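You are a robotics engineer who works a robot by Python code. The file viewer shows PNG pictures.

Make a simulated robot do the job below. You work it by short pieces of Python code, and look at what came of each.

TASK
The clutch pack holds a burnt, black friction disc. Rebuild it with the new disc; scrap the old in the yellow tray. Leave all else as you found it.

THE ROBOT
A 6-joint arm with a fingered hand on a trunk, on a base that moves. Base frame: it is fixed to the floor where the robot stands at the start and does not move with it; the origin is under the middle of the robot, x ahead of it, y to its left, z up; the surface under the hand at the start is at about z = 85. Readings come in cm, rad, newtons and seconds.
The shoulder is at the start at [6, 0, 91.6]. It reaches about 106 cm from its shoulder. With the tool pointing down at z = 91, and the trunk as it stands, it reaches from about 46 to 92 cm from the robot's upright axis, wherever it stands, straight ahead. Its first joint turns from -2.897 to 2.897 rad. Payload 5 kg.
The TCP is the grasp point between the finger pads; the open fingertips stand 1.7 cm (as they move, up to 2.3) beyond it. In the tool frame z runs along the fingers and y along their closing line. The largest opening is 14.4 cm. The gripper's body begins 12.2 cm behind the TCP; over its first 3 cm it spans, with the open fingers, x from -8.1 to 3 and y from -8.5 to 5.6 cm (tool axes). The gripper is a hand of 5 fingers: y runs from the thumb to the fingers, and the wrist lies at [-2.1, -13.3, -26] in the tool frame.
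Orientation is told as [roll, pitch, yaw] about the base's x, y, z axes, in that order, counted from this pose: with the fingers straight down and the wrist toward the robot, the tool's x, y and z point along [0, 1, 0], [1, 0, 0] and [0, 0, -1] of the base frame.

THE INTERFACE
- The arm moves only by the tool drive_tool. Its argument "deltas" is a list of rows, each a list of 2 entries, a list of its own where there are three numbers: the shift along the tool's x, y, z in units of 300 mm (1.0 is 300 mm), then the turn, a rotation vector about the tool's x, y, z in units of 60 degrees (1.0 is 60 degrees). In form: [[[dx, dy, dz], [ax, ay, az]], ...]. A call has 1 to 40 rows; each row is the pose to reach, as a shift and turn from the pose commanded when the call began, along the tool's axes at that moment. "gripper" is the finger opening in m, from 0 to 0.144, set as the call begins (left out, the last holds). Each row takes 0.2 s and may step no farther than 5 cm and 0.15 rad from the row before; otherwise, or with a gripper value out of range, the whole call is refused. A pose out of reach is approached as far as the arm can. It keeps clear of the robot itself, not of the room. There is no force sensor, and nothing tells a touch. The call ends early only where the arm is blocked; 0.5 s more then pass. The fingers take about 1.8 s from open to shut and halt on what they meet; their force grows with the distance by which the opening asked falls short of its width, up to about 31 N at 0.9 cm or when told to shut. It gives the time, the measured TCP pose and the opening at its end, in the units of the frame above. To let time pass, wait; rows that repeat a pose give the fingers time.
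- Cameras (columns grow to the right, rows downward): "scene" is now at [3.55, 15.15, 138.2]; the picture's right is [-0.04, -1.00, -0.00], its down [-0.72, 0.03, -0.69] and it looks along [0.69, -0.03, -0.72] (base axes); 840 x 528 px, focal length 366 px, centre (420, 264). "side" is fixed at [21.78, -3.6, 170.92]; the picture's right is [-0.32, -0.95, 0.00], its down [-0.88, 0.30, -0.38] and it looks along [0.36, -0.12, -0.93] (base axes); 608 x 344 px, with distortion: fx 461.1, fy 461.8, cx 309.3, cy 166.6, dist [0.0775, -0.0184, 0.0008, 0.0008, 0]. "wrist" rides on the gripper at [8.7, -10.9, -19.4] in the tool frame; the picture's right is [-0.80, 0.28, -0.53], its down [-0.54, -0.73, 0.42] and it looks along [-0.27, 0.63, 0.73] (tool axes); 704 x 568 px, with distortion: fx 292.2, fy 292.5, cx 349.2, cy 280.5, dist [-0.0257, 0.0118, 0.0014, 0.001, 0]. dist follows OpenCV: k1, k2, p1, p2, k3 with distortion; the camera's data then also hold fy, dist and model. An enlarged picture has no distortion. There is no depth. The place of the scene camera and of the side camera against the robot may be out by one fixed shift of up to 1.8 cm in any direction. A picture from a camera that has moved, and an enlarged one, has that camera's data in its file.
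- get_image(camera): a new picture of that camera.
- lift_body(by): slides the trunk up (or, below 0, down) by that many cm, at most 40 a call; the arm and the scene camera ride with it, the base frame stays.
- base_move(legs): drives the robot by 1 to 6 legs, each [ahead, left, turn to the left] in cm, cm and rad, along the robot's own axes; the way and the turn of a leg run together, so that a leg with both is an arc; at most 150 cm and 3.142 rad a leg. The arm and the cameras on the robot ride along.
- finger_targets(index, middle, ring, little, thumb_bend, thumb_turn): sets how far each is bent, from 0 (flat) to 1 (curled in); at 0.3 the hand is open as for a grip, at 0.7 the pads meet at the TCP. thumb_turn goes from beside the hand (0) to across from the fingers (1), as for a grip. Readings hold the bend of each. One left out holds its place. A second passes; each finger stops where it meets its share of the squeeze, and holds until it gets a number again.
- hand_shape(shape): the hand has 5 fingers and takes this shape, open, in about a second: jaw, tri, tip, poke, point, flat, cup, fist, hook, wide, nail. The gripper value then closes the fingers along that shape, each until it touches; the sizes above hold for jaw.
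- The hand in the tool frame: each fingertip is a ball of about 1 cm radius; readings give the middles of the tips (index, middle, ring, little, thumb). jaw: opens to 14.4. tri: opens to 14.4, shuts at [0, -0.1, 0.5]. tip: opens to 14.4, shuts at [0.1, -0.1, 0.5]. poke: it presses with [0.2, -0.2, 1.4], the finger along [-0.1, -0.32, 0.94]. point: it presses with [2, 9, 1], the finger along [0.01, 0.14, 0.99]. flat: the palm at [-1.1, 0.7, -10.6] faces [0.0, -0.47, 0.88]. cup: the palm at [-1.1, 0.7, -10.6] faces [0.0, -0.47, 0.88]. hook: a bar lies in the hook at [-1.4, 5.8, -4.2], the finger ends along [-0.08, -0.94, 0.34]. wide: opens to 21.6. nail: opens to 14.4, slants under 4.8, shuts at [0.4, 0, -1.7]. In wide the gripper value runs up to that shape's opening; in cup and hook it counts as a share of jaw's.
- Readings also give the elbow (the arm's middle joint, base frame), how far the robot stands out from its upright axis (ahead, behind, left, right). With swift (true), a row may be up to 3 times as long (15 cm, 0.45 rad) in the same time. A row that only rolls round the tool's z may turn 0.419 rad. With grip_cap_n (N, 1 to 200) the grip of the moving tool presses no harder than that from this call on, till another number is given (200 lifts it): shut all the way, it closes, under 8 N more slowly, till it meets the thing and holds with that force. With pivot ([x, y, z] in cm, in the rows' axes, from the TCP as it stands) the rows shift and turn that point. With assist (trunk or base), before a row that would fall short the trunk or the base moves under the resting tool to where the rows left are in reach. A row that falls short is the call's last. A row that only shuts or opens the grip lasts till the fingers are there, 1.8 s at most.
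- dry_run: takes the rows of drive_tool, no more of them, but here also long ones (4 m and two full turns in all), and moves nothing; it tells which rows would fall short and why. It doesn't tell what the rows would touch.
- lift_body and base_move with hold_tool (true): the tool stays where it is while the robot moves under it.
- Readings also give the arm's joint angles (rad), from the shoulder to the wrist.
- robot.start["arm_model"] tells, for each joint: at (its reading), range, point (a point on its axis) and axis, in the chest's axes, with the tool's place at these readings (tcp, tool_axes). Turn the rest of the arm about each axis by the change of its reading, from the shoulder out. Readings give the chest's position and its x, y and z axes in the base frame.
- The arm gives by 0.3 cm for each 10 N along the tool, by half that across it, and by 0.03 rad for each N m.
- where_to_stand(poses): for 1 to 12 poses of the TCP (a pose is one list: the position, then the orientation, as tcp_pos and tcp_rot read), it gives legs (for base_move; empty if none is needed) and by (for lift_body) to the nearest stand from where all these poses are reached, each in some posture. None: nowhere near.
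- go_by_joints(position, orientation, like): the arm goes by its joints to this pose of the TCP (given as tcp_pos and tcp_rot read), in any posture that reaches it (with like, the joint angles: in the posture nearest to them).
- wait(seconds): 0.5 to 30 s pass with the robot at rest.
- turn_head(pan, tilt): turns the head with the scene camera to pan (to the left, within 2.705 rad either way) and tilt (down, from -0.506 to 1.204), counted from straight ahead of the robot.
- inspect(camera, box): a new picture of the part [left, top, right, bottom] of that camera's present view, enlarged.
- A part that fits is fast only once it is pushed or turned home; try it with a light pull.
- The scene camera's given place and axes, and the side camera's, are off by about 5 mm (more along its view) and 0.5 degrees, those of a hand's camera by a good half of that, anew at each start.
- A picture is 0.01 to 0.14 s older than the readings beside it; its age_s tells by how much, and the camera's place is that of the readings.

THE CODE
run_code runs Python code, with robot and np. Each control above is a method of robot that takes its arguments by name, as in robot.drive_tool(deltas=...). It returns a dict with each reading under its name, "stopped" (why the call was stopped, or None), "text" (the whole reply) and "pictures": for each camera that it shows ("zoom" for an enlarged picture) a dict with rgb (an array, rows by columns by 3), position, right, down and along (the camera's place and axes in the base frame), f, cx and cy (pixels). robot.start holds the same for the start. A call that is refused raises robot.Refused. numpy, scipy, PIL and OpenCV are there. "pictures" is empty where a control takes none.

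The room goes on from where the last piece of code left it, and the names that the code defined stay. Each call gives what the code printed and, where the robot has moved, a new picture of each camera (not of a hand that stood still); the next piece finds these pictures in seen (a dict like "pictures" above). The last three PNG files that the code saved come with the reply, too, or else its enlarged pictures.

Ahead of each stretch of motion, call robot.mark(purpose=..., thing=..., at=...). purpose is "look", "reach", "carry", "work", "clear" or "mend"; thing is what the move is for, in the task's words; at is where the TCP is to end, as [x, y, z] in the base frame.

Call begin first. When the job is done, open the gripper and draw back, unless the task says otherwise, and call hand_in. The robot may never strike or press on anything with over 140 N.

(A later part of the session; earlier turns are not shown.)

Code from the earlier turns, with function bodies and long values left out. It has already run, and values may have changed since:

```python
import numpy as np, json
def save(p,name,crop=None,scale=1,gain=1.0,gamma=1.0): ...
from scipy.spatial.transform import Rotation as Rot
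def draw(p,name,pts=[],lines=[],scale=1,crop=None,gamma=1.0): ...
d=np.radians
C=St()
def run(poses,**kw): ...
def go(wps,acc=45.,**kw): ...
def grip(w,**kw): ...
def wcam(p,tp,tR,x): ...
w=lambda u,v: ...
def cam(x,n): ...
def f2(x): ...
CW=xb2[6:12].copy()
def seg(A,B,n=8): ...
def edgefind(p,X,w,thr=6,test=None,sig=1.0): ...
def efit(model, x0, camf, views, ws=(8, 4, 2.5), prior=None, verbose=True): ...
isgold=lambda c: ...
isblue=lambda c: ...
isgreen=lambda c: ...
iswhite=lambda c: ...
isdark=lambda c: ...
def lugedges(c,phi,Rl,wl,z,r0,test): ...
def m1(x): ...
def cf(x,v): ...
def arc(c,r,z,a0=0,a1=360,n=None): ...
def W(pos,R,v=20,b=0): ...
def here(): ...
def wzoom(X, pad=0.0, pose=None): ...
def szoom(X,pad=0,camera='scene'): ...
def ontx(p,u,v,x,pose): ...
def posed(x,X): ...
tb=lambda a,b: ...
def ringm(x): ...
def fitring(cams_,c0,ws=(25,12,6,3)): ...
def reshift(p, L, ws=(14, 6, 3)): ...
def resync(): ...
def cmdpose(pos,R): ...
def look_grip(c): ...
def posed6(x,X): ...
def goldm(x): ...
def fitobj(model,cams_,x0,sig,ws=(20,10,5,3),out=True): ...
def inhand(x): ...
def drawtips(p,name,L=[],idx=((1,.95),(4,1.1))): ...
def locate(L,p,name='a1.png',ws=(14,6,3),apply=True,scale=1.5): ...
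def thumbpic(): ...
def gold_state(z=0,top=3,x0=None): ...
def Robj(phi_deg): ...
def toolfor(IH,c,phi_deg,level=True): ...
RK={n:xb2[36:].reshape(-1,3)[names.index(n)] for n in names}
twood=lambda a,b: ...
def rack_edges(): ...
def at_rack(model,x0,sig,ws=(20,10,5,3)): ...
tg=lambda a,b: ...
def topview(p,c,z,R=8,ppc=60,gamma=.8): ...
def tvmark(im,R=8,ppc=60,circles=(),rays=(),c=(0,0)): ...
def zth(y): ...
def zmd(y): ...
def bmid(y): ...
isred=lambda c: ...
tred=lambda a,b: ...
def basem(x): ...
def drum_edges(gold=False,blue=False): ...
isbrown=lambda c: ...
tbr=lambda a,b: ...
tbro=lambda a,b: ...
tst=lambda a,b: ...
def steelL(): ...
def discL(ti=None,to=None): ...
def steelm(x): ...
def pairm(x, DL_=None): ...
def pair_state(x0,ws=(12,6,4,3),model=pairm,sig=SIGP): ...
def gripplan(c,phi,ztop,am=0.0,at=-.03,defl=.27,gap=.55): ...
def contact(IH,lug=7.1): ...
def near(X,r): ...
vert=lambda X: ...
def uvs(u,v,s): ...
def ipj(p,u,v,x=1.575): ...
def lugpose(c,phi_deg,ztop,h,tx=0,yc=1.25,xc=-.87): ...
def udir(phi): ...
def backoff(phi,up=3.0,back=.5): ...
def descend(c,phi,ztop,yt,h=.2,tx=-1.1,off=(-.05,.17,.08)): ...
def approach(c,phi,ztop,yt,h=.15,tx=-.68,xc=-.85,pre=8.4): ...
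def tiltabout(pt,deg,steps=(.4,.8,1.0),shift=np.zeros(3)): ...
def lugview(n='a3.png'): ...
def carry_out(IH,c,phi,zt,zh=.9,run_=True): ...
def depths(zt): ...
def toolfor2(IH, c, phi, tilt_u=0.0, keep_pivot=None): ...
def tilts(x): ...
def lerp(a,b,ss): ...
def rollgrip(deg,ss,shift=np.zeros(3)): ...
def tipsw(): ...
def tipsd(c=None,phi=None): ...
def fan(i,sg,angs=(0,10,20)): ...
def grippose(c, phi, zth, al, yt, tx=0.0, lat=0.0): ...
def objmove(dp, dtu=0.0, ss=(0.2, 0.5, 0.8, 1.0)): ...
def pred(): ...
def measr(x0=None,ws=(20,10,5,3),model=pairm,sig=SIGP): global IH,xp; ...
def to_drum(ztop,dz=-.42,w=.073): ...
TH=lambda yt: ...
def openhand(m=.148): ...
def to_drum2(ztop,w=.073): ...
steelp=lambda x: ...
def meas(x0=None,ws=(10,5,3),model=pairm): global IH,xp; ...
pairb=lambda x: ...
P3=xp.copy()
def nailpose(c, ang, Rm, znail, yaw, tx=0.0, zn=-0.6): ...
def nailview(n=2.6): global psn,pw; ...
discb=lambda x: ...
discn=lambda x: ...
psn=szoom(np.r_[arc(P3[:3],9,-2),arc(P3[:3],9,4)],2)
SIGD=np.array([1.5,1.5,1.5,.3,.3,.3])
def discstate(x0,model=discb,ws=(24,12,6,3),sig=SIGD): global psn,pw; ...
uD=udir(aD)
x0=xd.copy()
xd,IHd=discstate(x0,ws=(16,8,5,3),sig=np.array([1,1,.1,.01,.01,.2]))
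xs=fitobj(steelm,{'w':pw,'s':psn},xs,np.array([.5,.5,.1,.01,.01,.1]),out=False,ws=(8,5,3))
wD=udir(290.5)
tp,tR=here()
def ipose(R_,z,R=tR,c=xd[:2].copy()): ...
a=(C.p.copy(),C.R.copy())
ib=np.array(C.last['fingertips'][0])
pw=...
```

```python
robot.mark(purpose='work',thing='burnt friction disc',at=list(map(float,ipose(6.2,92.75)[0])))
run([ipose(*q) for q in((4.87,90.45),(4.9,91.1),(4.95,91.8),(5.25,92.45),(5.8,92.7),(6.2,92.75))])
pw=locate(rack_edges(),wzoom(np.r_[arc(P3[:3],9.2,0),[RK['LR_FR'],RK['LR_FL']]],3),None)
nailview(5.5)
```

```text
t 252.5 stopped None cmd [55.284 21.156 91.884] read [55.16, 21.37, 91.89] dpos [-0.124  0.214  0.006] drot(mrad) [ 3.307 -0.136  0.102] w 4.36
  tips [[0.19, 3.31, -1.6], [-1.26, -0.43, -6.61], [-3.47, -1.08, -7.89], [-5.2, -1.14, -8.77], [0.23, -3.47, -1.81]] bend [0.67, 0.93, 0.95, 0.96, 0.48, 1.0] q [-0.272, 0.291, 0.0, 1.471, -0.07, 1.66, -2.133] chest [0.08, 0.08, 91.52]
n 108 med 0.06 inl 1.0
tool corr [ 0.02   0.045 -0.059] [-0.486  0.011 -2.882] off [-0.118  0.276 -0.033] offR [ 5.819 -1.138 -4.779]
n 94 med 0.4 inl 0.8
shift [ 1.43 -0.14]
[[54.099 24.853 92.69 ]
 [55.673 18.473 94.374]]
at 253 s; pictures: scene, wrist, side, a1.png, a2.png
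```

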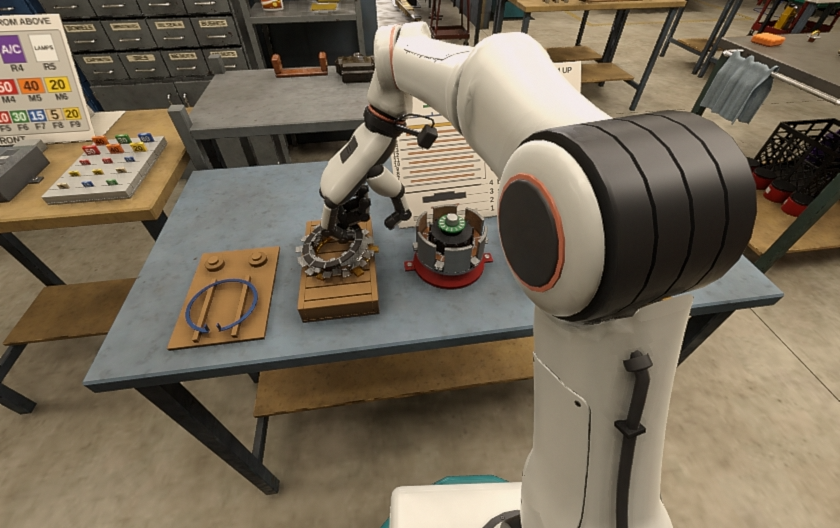

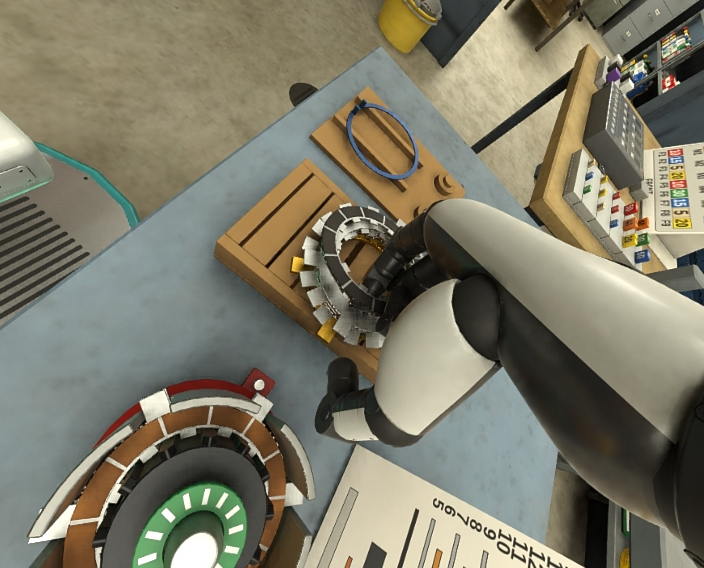

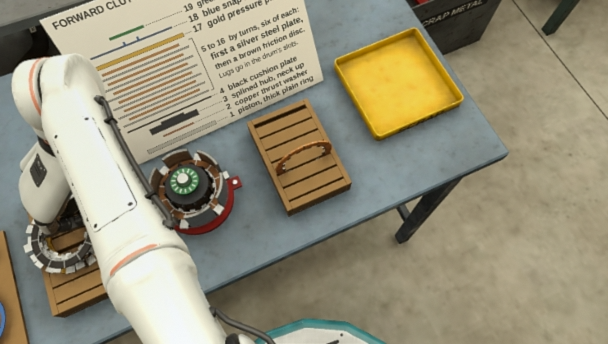

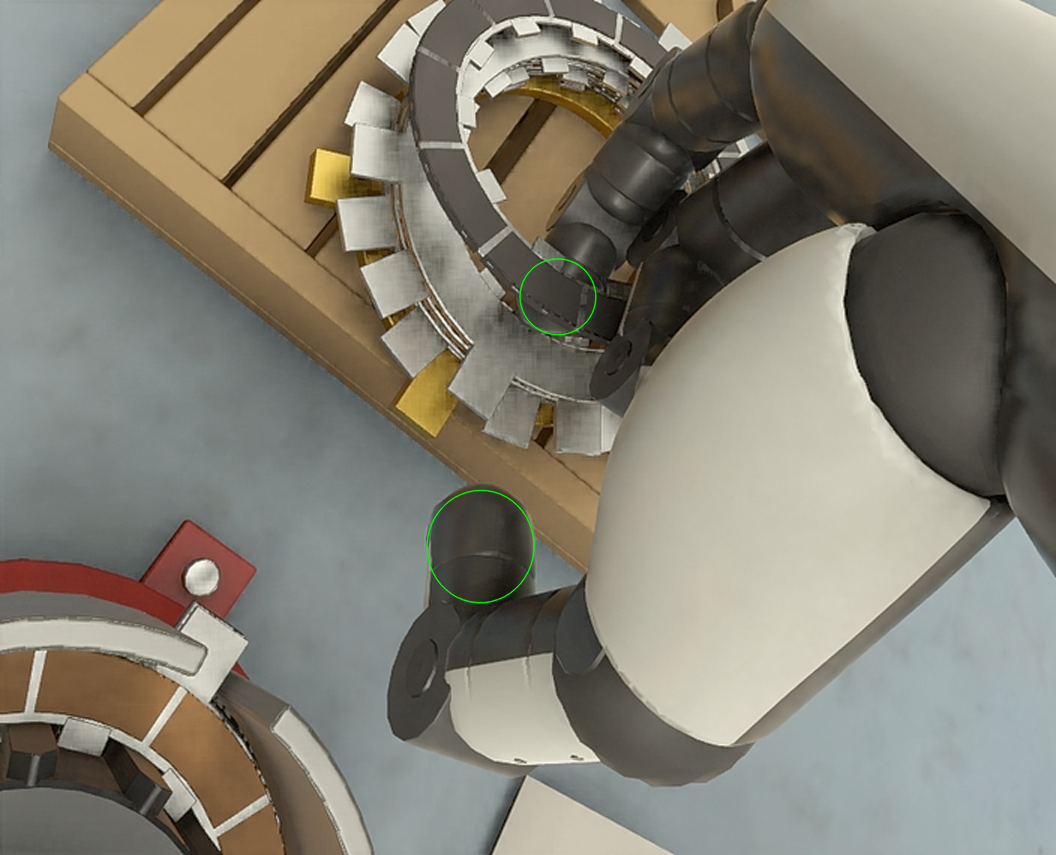

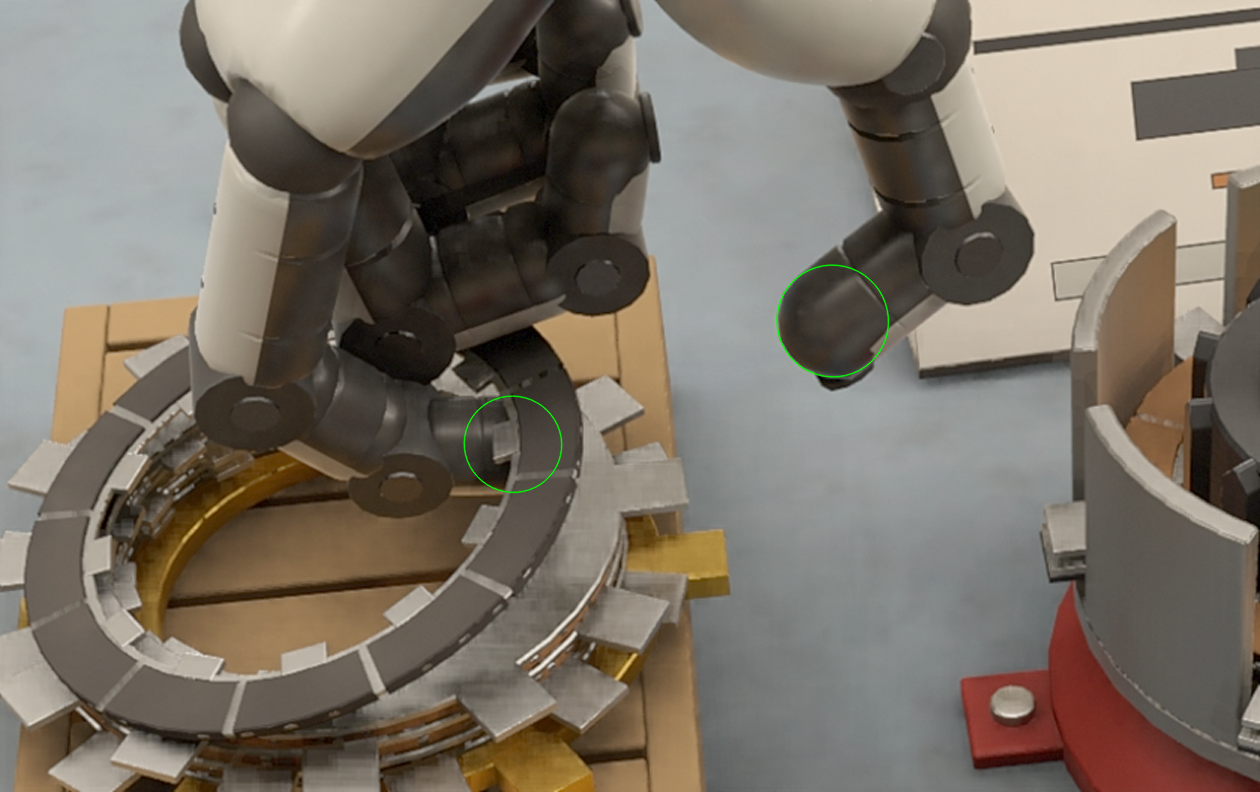

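```python
import inspect as _i
x0=np.array([52.9,28.3,92.6,0,0,1.929])
print(SIGD, ib, tR, wD)
pw=locate(rack_edges(),wzoom(np.r_[arc(P3[:3],9.2,0),arc(P3[:3],7,3),[RK['LR_FR'],RK['LR_FL']]],3),None)
psn=reshift(szoom(np.r_[arc(P3[:3],10,-2),arc(P3[:3],10,4),[RK['LR_FR'],RK['LR_FL']]],3),rack_edges())
pd_=szoom(np.r_[arc(P3[:3],10,-2),arc(P3[:3],10,4)],3,'side')
drawtips(pw,'a1.png',[],idx=((0,.95),(4,1.1)));drawtips(psn,'a2.png',[],idx=((0,.95),(4,1.1)));save(pd_,'a3.png',scale=1.5,gamma=.7)
print(tipsw(), C.last['bend'], C.last['fingertips'])
```

```text
[1.5 1.5 1.5 0.3 0.3 0.3] [ 0.19  3.31 -1.6 ] [[-0.969 -0.24   0.055]
 [-0.246  0.946 -0.211]
 [-0.001 -0.218 -0.976]] [ 0.35  -0.937  0.   ]
n 110 med 0.08 inl 0.99
tool corr [-0.002  0.001 -0.004] [-0.427  0.026 -2.987] off [-0.12   0.276 -0.037] offR [ 5.879 -1.124 -4.884]
n 95 med 0.32 inl 0.8
shift [ 1.332 -0.251]
[[ 54.098  24.854  92.687]
 [ 56.118  22.728  98.395]
 [ 58.344  22.926  99.792]
 [ 59.986  23.48  100.668]
 [ 55.67   18.474  94.37 ]] [0.67, 0.93, 0.95, 0.96, 0.48, 1.0] [[0.19, 3.31, -1.6], [-1.26, -0.43, -6.61], [-3.47, -1.08, -7.89], [-5.2, -1.14, -8.77], [0.23, -3.47, -1.81]]
at 253 s; pictures: a1.png, a2.png, a3.png
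```

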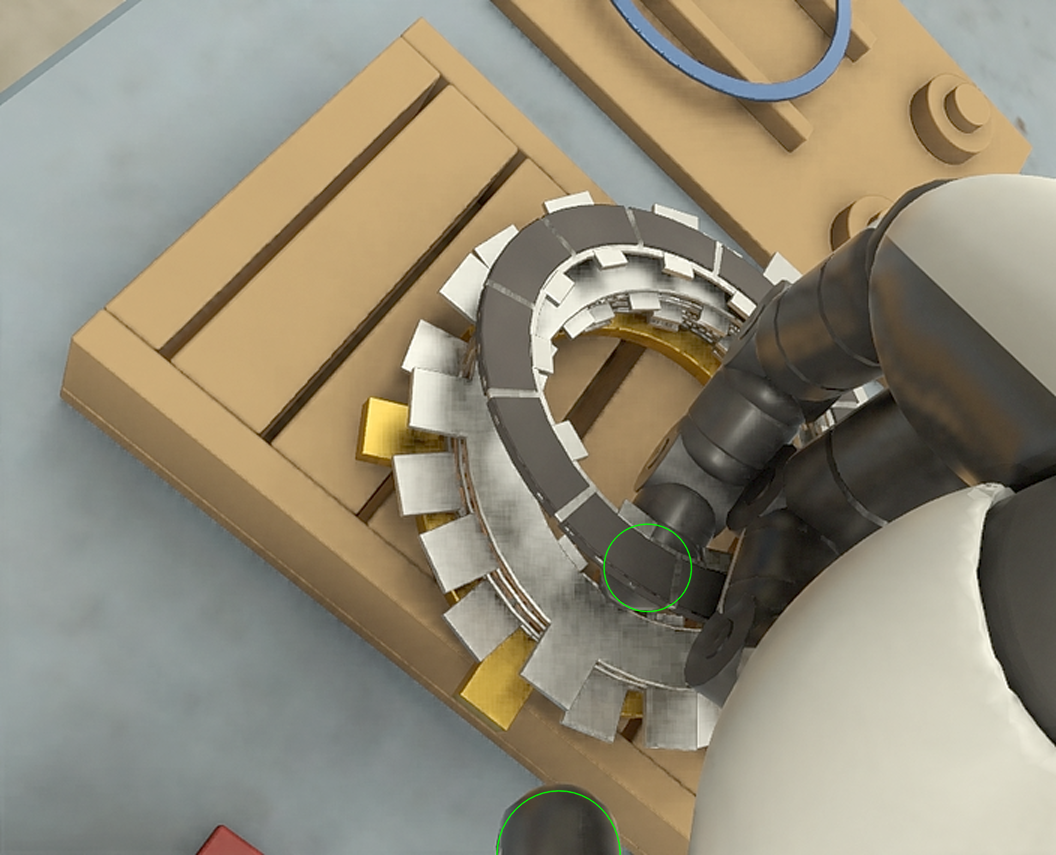

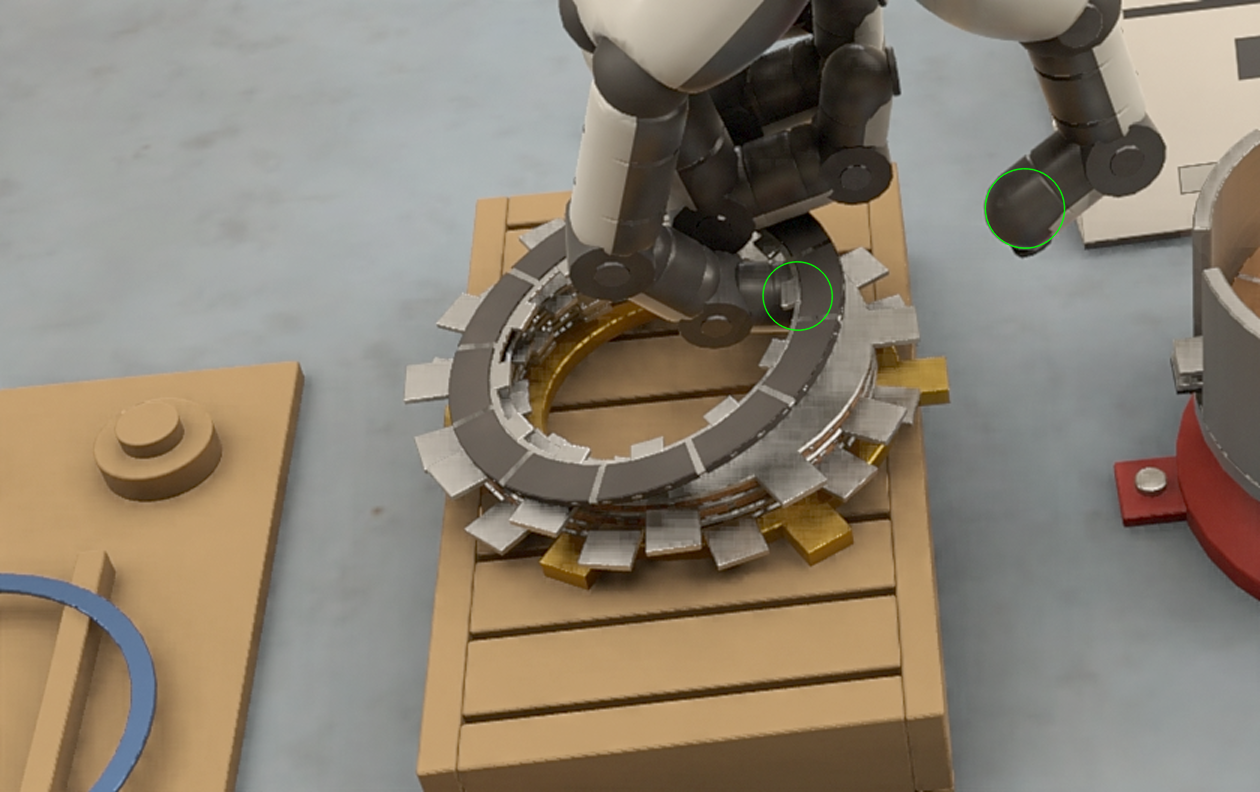

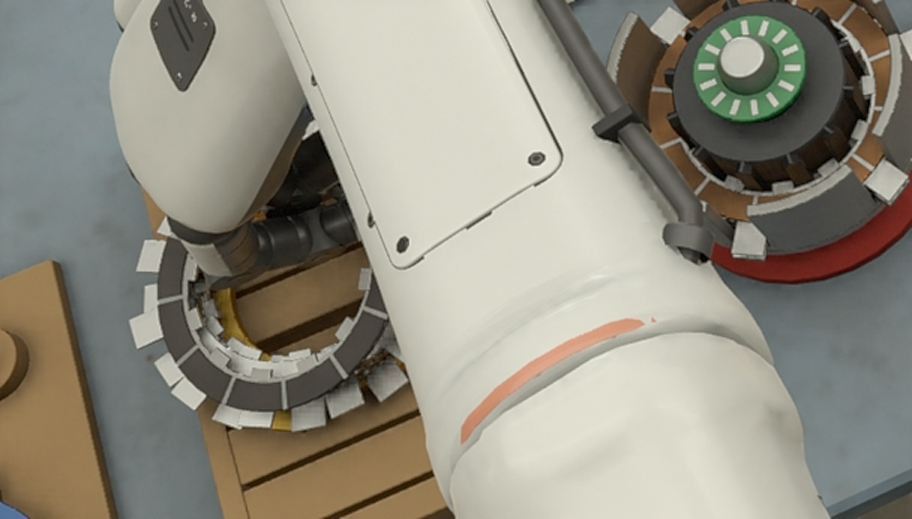

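```python
ax=np.cross(wD,[0,0,1])  # rotation raising the wD side
rv=ax*d(13)
x0=np.array([52.6,29.6,92.7,rv[0],rv[1],1.929])
xd,IHd=discstate(x0,ws=(30,20,12,6,3))
print(xd,IHd)
Rd=(Rot.from_rotvec([xd[3],xd[4],0])*Rot.from_rotvec([0,0,xd[5]])).as_matrix()
T=tipsw();print((T-xd[:3])@Rd, np.hypot(*((T-xd[:3])@Rd)[:,:2].T))
tp,tR_=here();print('disc in tool',(xd[:3]-tp)@tR_, 'normal',Rd[:,2]@tR_)
for l in C.log[-22:]:
    r=l[2];print(r['t'],r['width'],r['shape'],r['bend'],r['fingertips'][0],r['fingertips'][4])
```

```text
n 110 med 0.07 inl 0.99
tool corr [ 0.001 -0.    -0.001] [-0.387  0.107 -3.002] off [-0.12   0.276 -0.038] offR [ 5.918 -1.043 -4.899]
n 94 med 0.32 inl 0.79
shift [ 1.286 -0.092]
n 310 med 0.49 inl 0.85
obj [52.518 28.857 92.858] tilt [-13.398  -5.807] yaw 112.0693146215325 in tool [ 0.737  7.438 -2.699]
[52.518 28.857 92.858 -0.234 -0.101  1.956] (array([ 0.737,  7.438, -2.699]), array([[ 0.132,  0.991,  0.038],
       [ 0.991, -0.133,  0.032],
       [ 0.037,  0.033, -0.999]]))
[[ -4.121   0.044  -1.25 ]
 [ -8.201  -1.062   3.579]
 [ -9.183  -3.207   4.753]
 [ -9.503  -4.942   5.564]
 [-10.84    0.978  -1.256]] [ 4.121  8.269  9.727 10.711 10.884]
disc in tool [ 0.737  7.438 -2.699] normal [ 0.038  0.032 -0.999]
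219.9 16.78 fingers [0.08, 0.25, 0.1, 0.15, 0.08, 1.0] [1.5, 12.39, -2.13] [0.15, -5.62, 0.45]
221.7 16.75 fingers [0.08, 0.25, 0.1, 0.15, 0.08, 1.0] [1.5, 12.39, -2.13] [0.15, -5.62, 0.45]
224.8 16.75 fingers [0.08, 0.25, 0.1, 0.15, 0.08, 1.0] [1.5, 12.39, -2.13] [0.15, -5.62, 0.45]
226.4 16.74 fingers [0.08, 0.25, 0.1, 0.15, 0.08, 1.0] [1.5, 12.39, -2.13] [0.15, -5.62, 0.45]
227.5 16.78 fingers [0.08, 0.17, 0.1, 0.15, 0.12, 1.0] [1.5, 12.39, -2.13] [0.15, -5.62, 0.45]
228.7 16.76 fingers [0.08, 0.17, 0.1, 0.15, 0.12, 1.0] [1.5, 12.39, -2.13] [0.15, -5.62, 0.45]
229.6 13.23 nail [0.3, 0.92, 0.94, 0.93, 0.32, 0.97] [0.09, 8.16, 0.44] [0.02, -8.24, 0.3]
232.5 2.98 nail [0.72, 0.93, 0.95, 0.96, 0.48, 1.0] [0.27, 2.44, -1.64] [0.32, -2.69, -1.83]
233.8 2.85 nail [0.71, 0.93, 0.95, 0.96, 0.48, 1.0] [0.27, 2.44, -1.58] [0.31, -2.6, -1.81]
235.3 1.87 nail [0.72, 0.93, 0.95, 0.96, 0.5, 1.0] [0.37, 1.98, -1.6] [0.29, -2.02, -1.78]
236.9 0.71 nail [0.74, 0.98, 0.99, 1.0, 0.52, 1.0] [0.55, 1.21, -1.76] [0.35, -1.64, -1.87]
238.1 0.54 nail [0.74, 0.98, 1.0, 1.0, 0.53, 1.0] [0.43, 1.17, -1.58] [0.35, -1.64, -1.87]
239.4 0.01 nail [0.75, 0.93, 0.95, 0.96, 0.57, 1.0] [0.45, 0.81, -1.44] [0.28, -0.92, -1.78]
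241.9 2.28 nail [0.72, 0.93, 0.95, 0.96, 0.48, 1.0] [0.35, 2.13, -1.41] [0.33, -2.27, -1.8]
243.4 1.14 nail [0.74, 0.98, 0.99, 1.0, 0.52, 1.0] [0.42, 1.54, -1.58] [0.32, -1.61, -1.86]
244.7 0.88 nail [0.74, 1.0, 1.0, 1.0, 0.54, 1.0] [0.42, 1.54, -1.58] [0.22, -1.47, -1.81]
245.8 0.85 nail [0.74, 1.0, 1.0, 1.0, 0.54, 1.0] [0.52, 1.37, -1.58] [0.22, -1.47, -1.81]
246.8 0.78 nail [0.74, 1.0, 1.0, 1.0, 0.53, 1.0] [0.5, 1.26, -1.72] [0.42, -1.56, -1.65]
248.5 2.75 nail [0.72, 0.93, 0.95, 0.97, 0.48, 1.0] [0.34, 2.41, -1.58] [0.33, -2.48, -1.79]
249.6 4.19 nail [0.68, 0.93, 0.95, 0.96, 0.48, 1.0] [0.19, 3.31, -1.6] [0.19, -3.44, -1.73]
251.0 4.33 nail [0.67, 0.93, 0.95, 0.96, 0.48, 1.0] [0.19, 3.31, -1.6] [0.21, -3.46, -1.74]
252.5 4.36 nail [0.67, 0.93, 0.95, 0.96, 0.48, 1.0] [0.19, 3.31, -1.6] [0.23, -3.47, -1.81]
at 253 s; pictures: a1.png, a2.png
```

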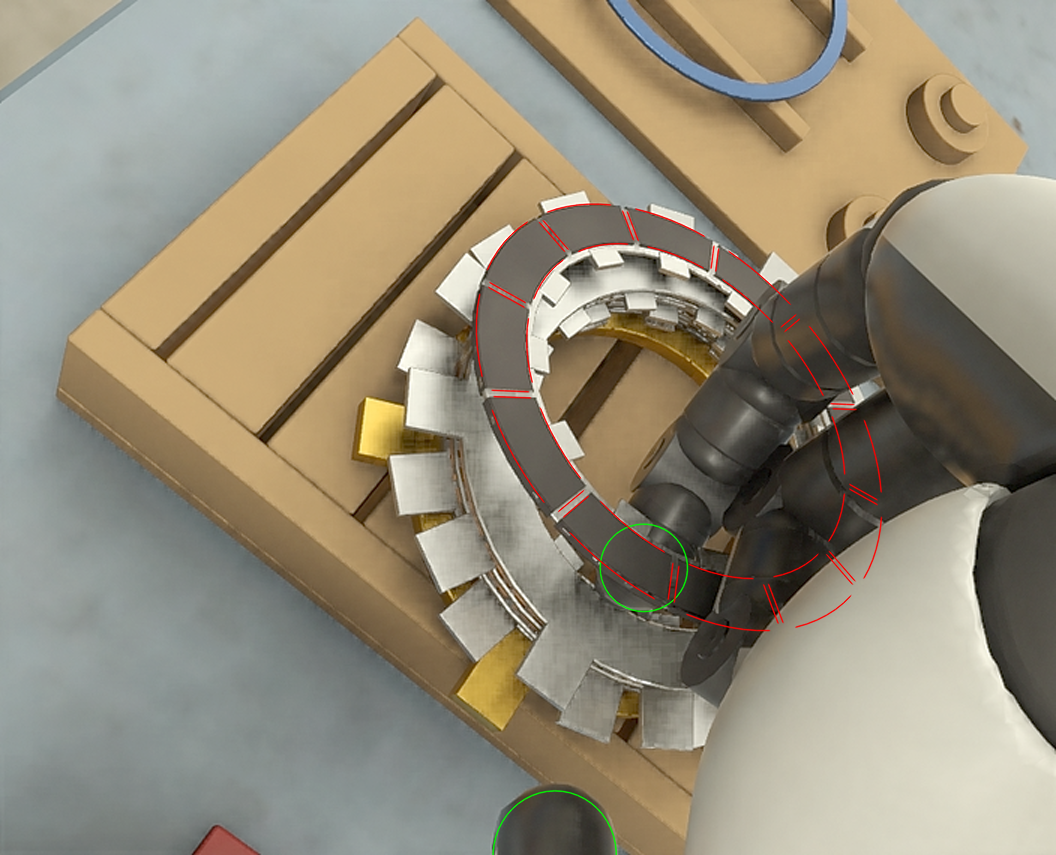

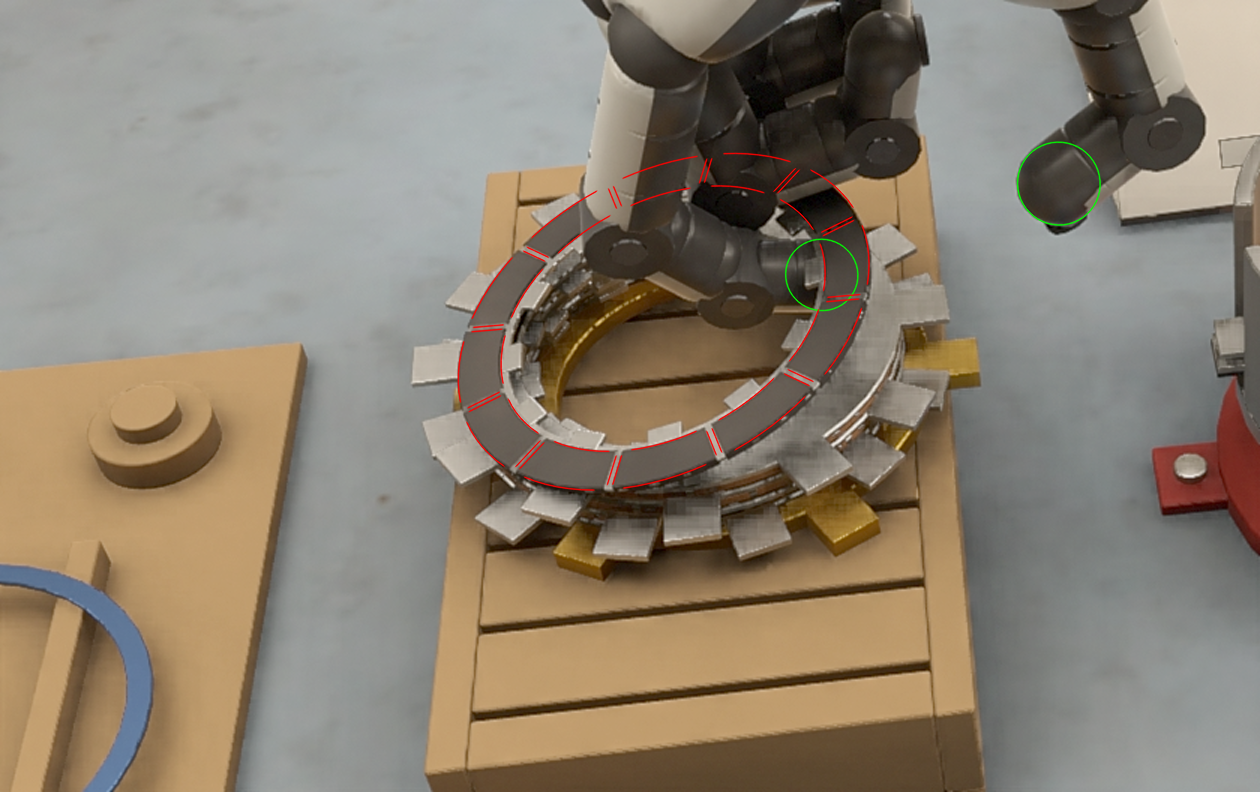

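```python
p1=C.p-wD*1.6+[0,0,.3]
robot.mark(purpose='reach',thing='burnt friction disc',at=list(np.round(p1,1)))
run([(C.p+(p1-C.p)*s,C.R) for s in (.33,.67,1,1,1)],gripper=0.0,grip_cap_n=12)
x0=xd.copy();x0[:3]+=wD*.6+[0,0,.4];x0[3:5]*=1.3
xd,IHd=discstate(x0,ws=(30,20,12,6,3))
Rd=(Rot.from_rotvec([xd[3],xd[4],0])*Rot.from_rotvec([0,0,xd[5]])).as_matrix()
T=tipsw();print(T[[0,4]],(T-xd[:3])@Rd)
```

```text
t 254.2 stopped None cmd [54.724 22.654 92.184] read [54.57, 22.76, 92.28] dpos [-0.154  0.106  0.096] drot(mrad) [ 2.819  1.752 -0.342] w 1.21
  tips [[0.46, 1.42, -1.48], [-1.21, -0.55, -6.69], [-3.47, -1.08, -7.89], [-5.2, -1.14, -8.77], [0.3, -1.99, -1.73]] bend [0.74, 0.93, 0.95, 0.96, 0.51, 1.0] q [-0.3, 0.291, 0.0, 1.464, -0.068, 1.655, -2.101] chest [0.07, 0.09, 91.52]
n 108 med 0.09 inl 1.0
tool corr [ 0.138 -0.05  -0.027] [-0.442 -0.354 -2.154] off [ 0.018  0.226 -0.065] offR [ 5.38   0.388 -4.491]
n 95 med 0.31 inl 0.85
shift [ 1.151 -0.188]
n 290 med 0.48 inl 0.87
obj [52.51  27.93  93.296] tilt [-17.562  -6.374] yaw 110.38418821054208 in tool [ 0.918  5.055 -2.337]
[[53.874 24.423 93.253]
 [54.834 21.29  94.241]] [[-3.55  -0.059 -1.246]
 [-6.226 -1.617  3.676]
 [-7.109 -3.833  4.744]
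 [-7.439 -5.564  5.559]
 [-6.966  0.133 -1.359]]
at 255 s; pictures: scene, wrist, side, a1.png, a2.png
```

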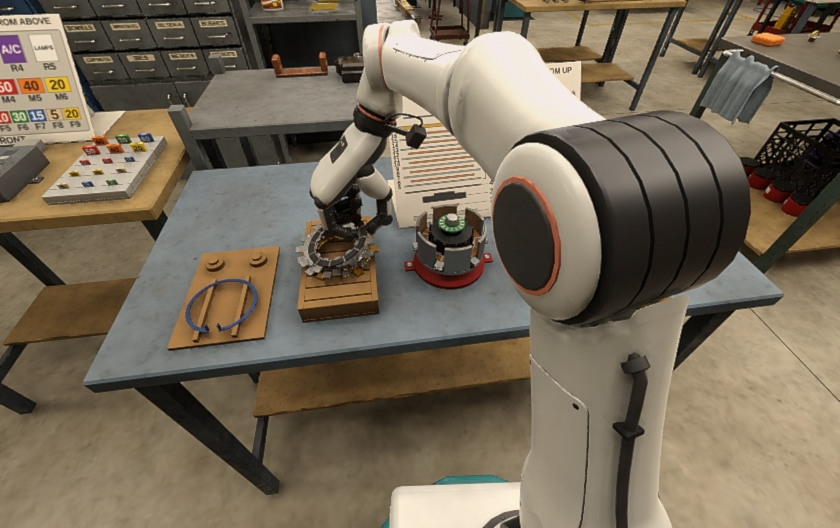

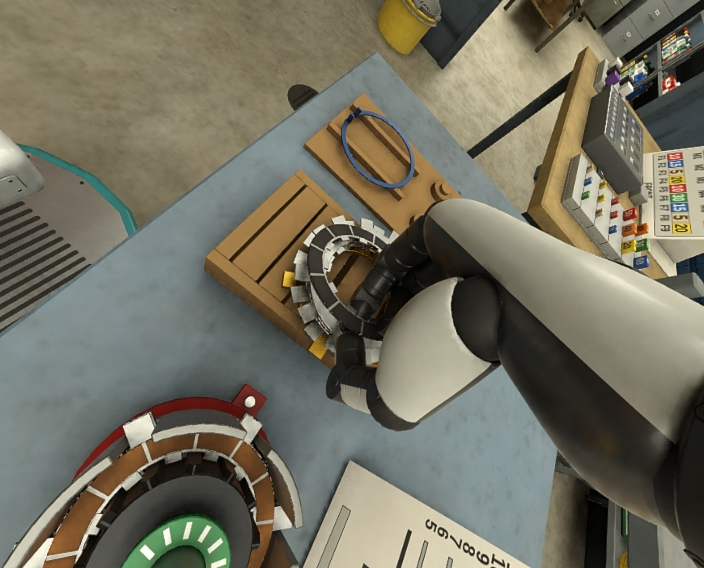

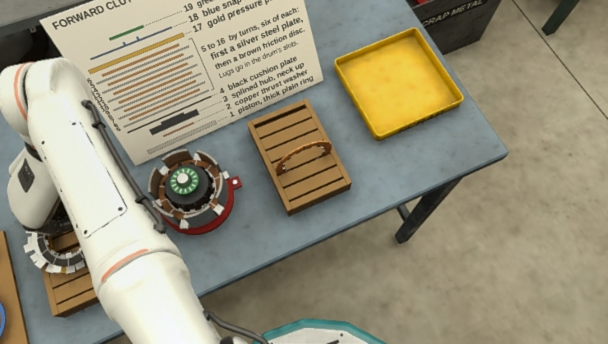

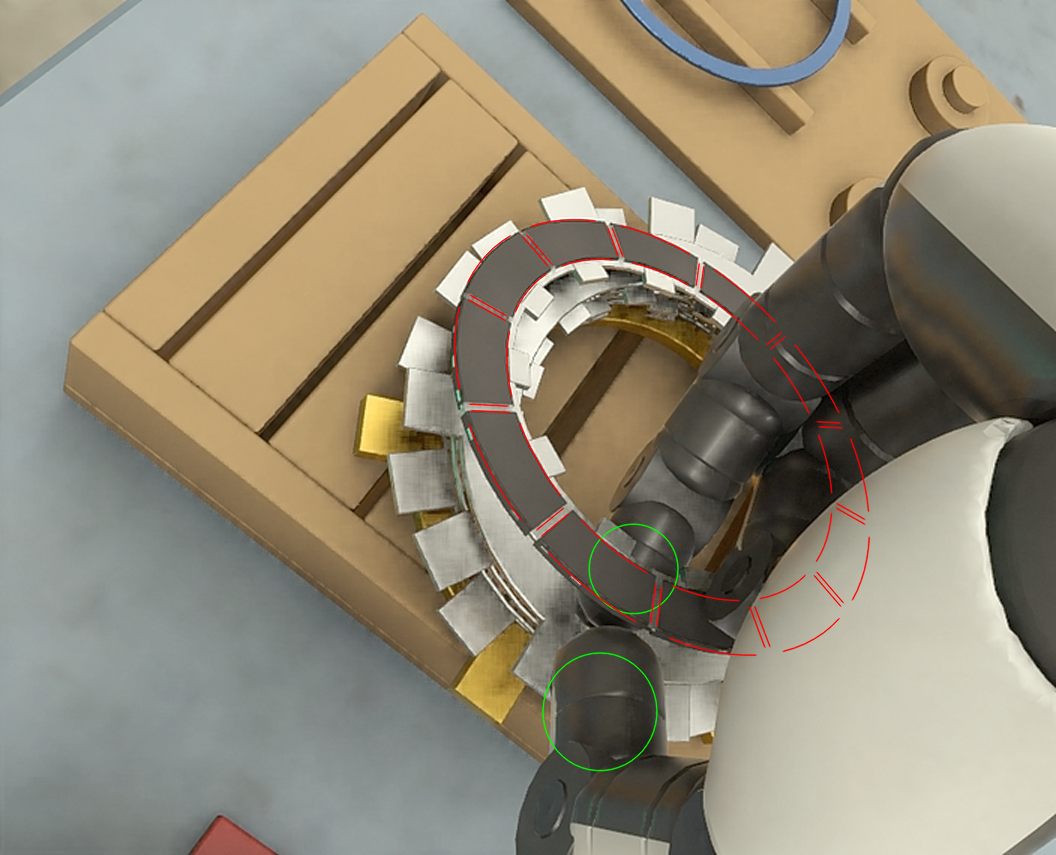

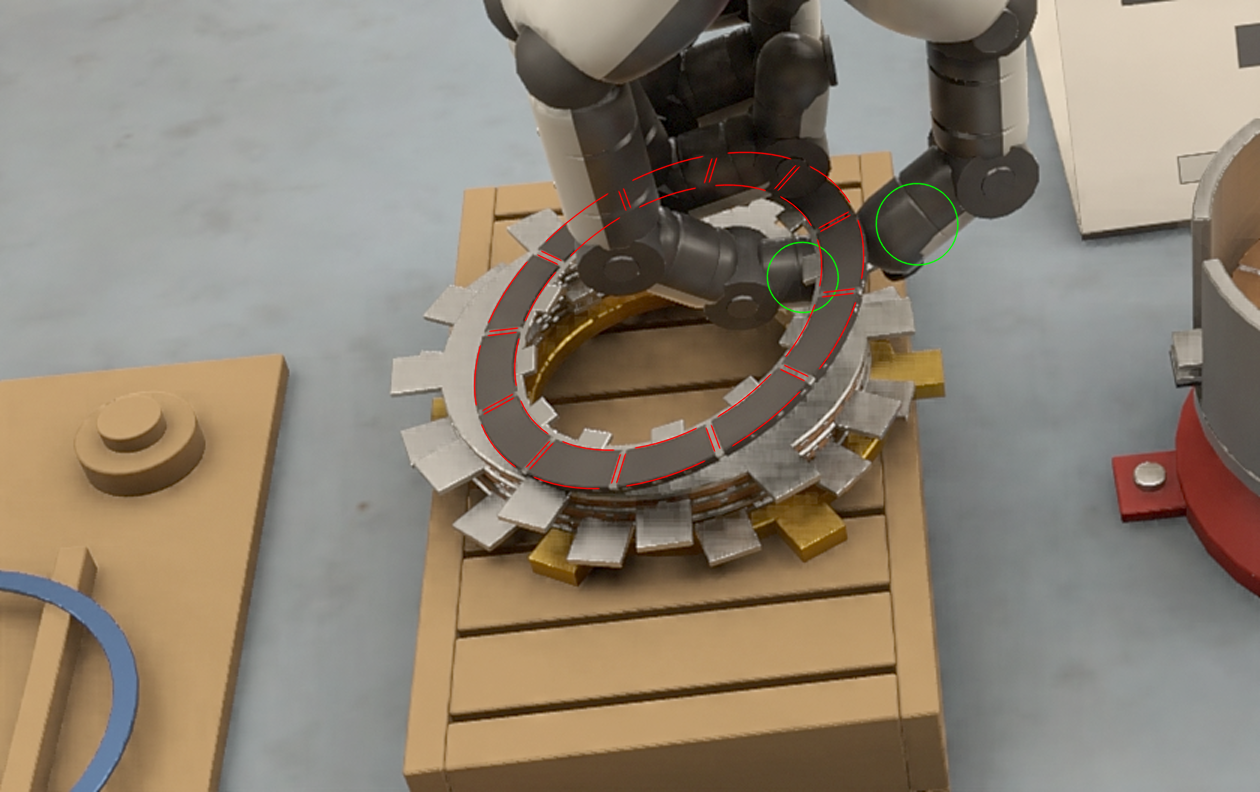

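```python
r=robot.get_image(camera='wrist');print({k:v for k,v in r.items() if k not in('pictures','text')})
if 'fingertips' in r: C.last=r
nailview(3.2)
```

```text
{'stopped': None, 'taken': ''}
n 96 med 0.37 inl 0.83
shift [ 1.359 -0.234]
[[53.874 24.423 93.253]
 [54.834 21.29  94.241]]
at 255 s; pictures: a1.png, a2.png
```

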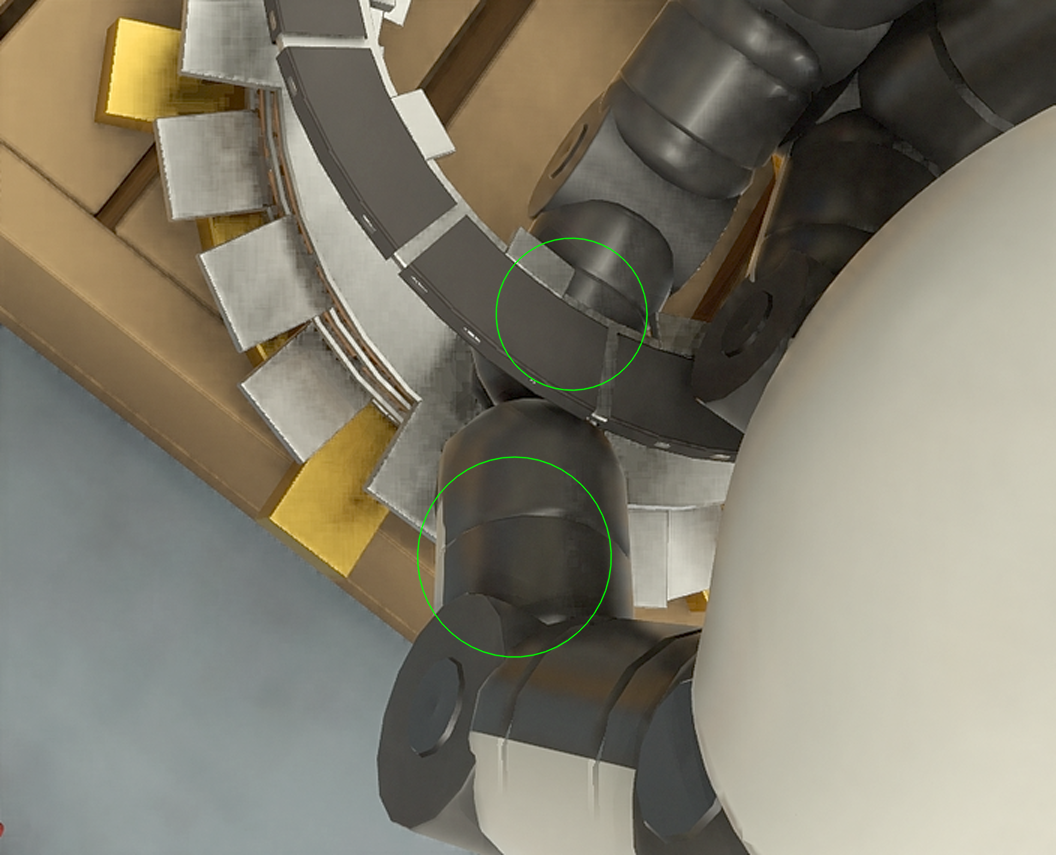

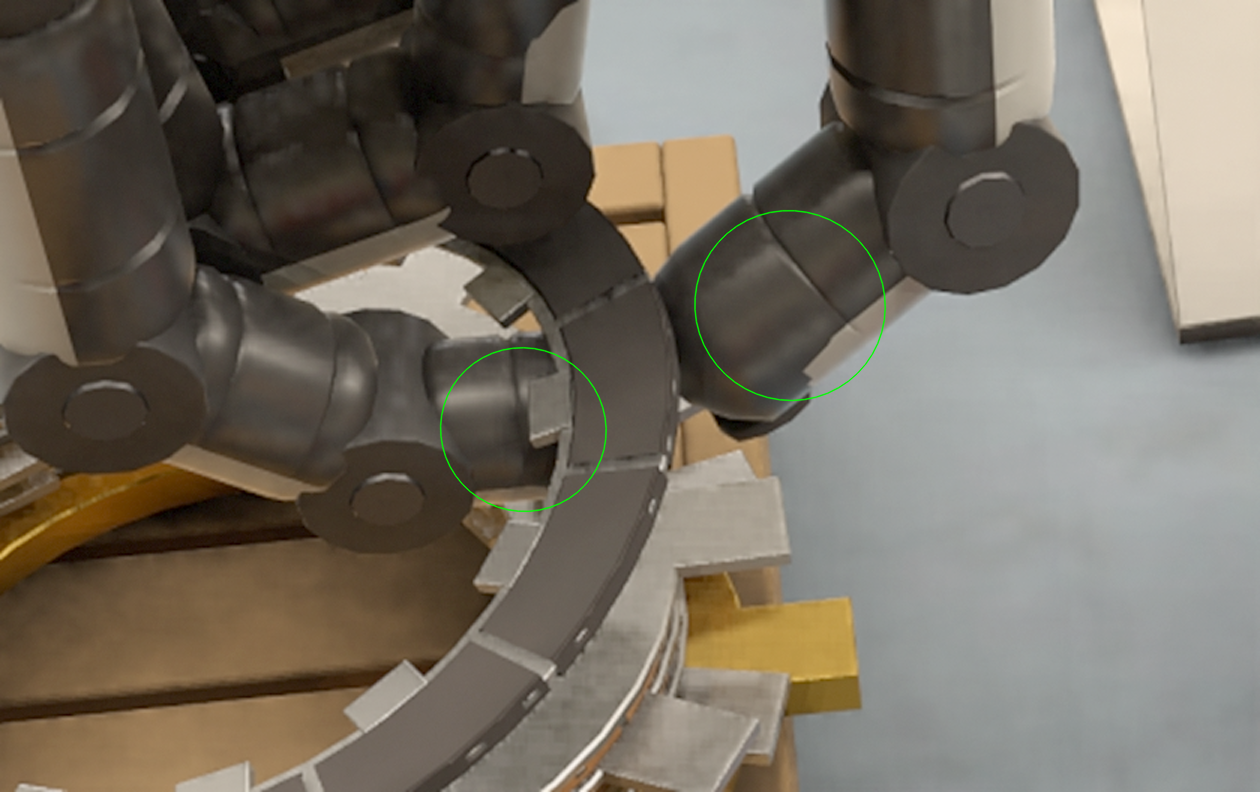

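```python
ibc=np.array([.45,.95,-1.5])
F=np.array([50.67,33.0,91.18])
b0=C.p+C.off+C.R@ibc;print(b0,np.linalg.norm(b0-F),np.degrees(np.arcsin((b0[2]-F[2])/np.linalg.norm(b0-F))))
def bp(b,R): return np.array(b)-C.off-R@ibc
r0=np.linalg.norm(b0-F);hd=(b0-F)*[1,1,0];hd/=np.linalg.norm(hd)
wps=[(bp(F+r*(np.cos(d(t))*hd+np.sin(d(t))*np.array([0,0,1])),C.R),C.R,7,1.2) for t,r in ((28,r0),(43,r0),(58,r0-.05))]
top=F+r0*np.cos(d(66))*hd+[0,0,13.5]
wps+=[(bp(top-[0,0,3.5],C.R),C.R,8,1.2),(bp(top,C.R),C.R,12,0)]
robot.mark(purpose='carry',thing='burnt friction disc',at=list(np.round(wps[-1][0],1)))
go(wps,acc=25)
T=tipsw()
pw=wcam(wzoom(near(T[0]-[0,0,4],8)),*here(),CW);psn=szoom(near(T[0]-[0,0,4],9))
drawtips(pw,'a1.png',[],idx=((0,.95),(4,1.1)));drawtips(psn,'a2.png',[],idx=((0,.95),(4,1.1)))
```

```text
[53.99  23.989 93.369] 9.849846876307302 12.83962938765569
t 257.5 stopped None cmd [ 52.789  27.906 103.495] read [52.69, 28.09, 103.66] dpos [-0.099  0.184  0.165] drot(mrad) [ 3.307 -0.136  0.102] w 0.02
  tips [[0.61, 0.61, -1.69], [-1.26, -0.37, -8.32], [-3.66, -0.58, -9.32], [-5.19, -0.84, -10.03], [0.38, -0.97, -1.78]] bend [0.75, 1.0, 1.0, 1.0, 0.57, 1.0] q [-0.401, 0.305, 0.0, 1.168, -0.218, 1.95, -2.028] chest [0.07, 0.1, 91.51]
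at 259 s; pictures: scene, wrist, side, a1.png, a2.png
```

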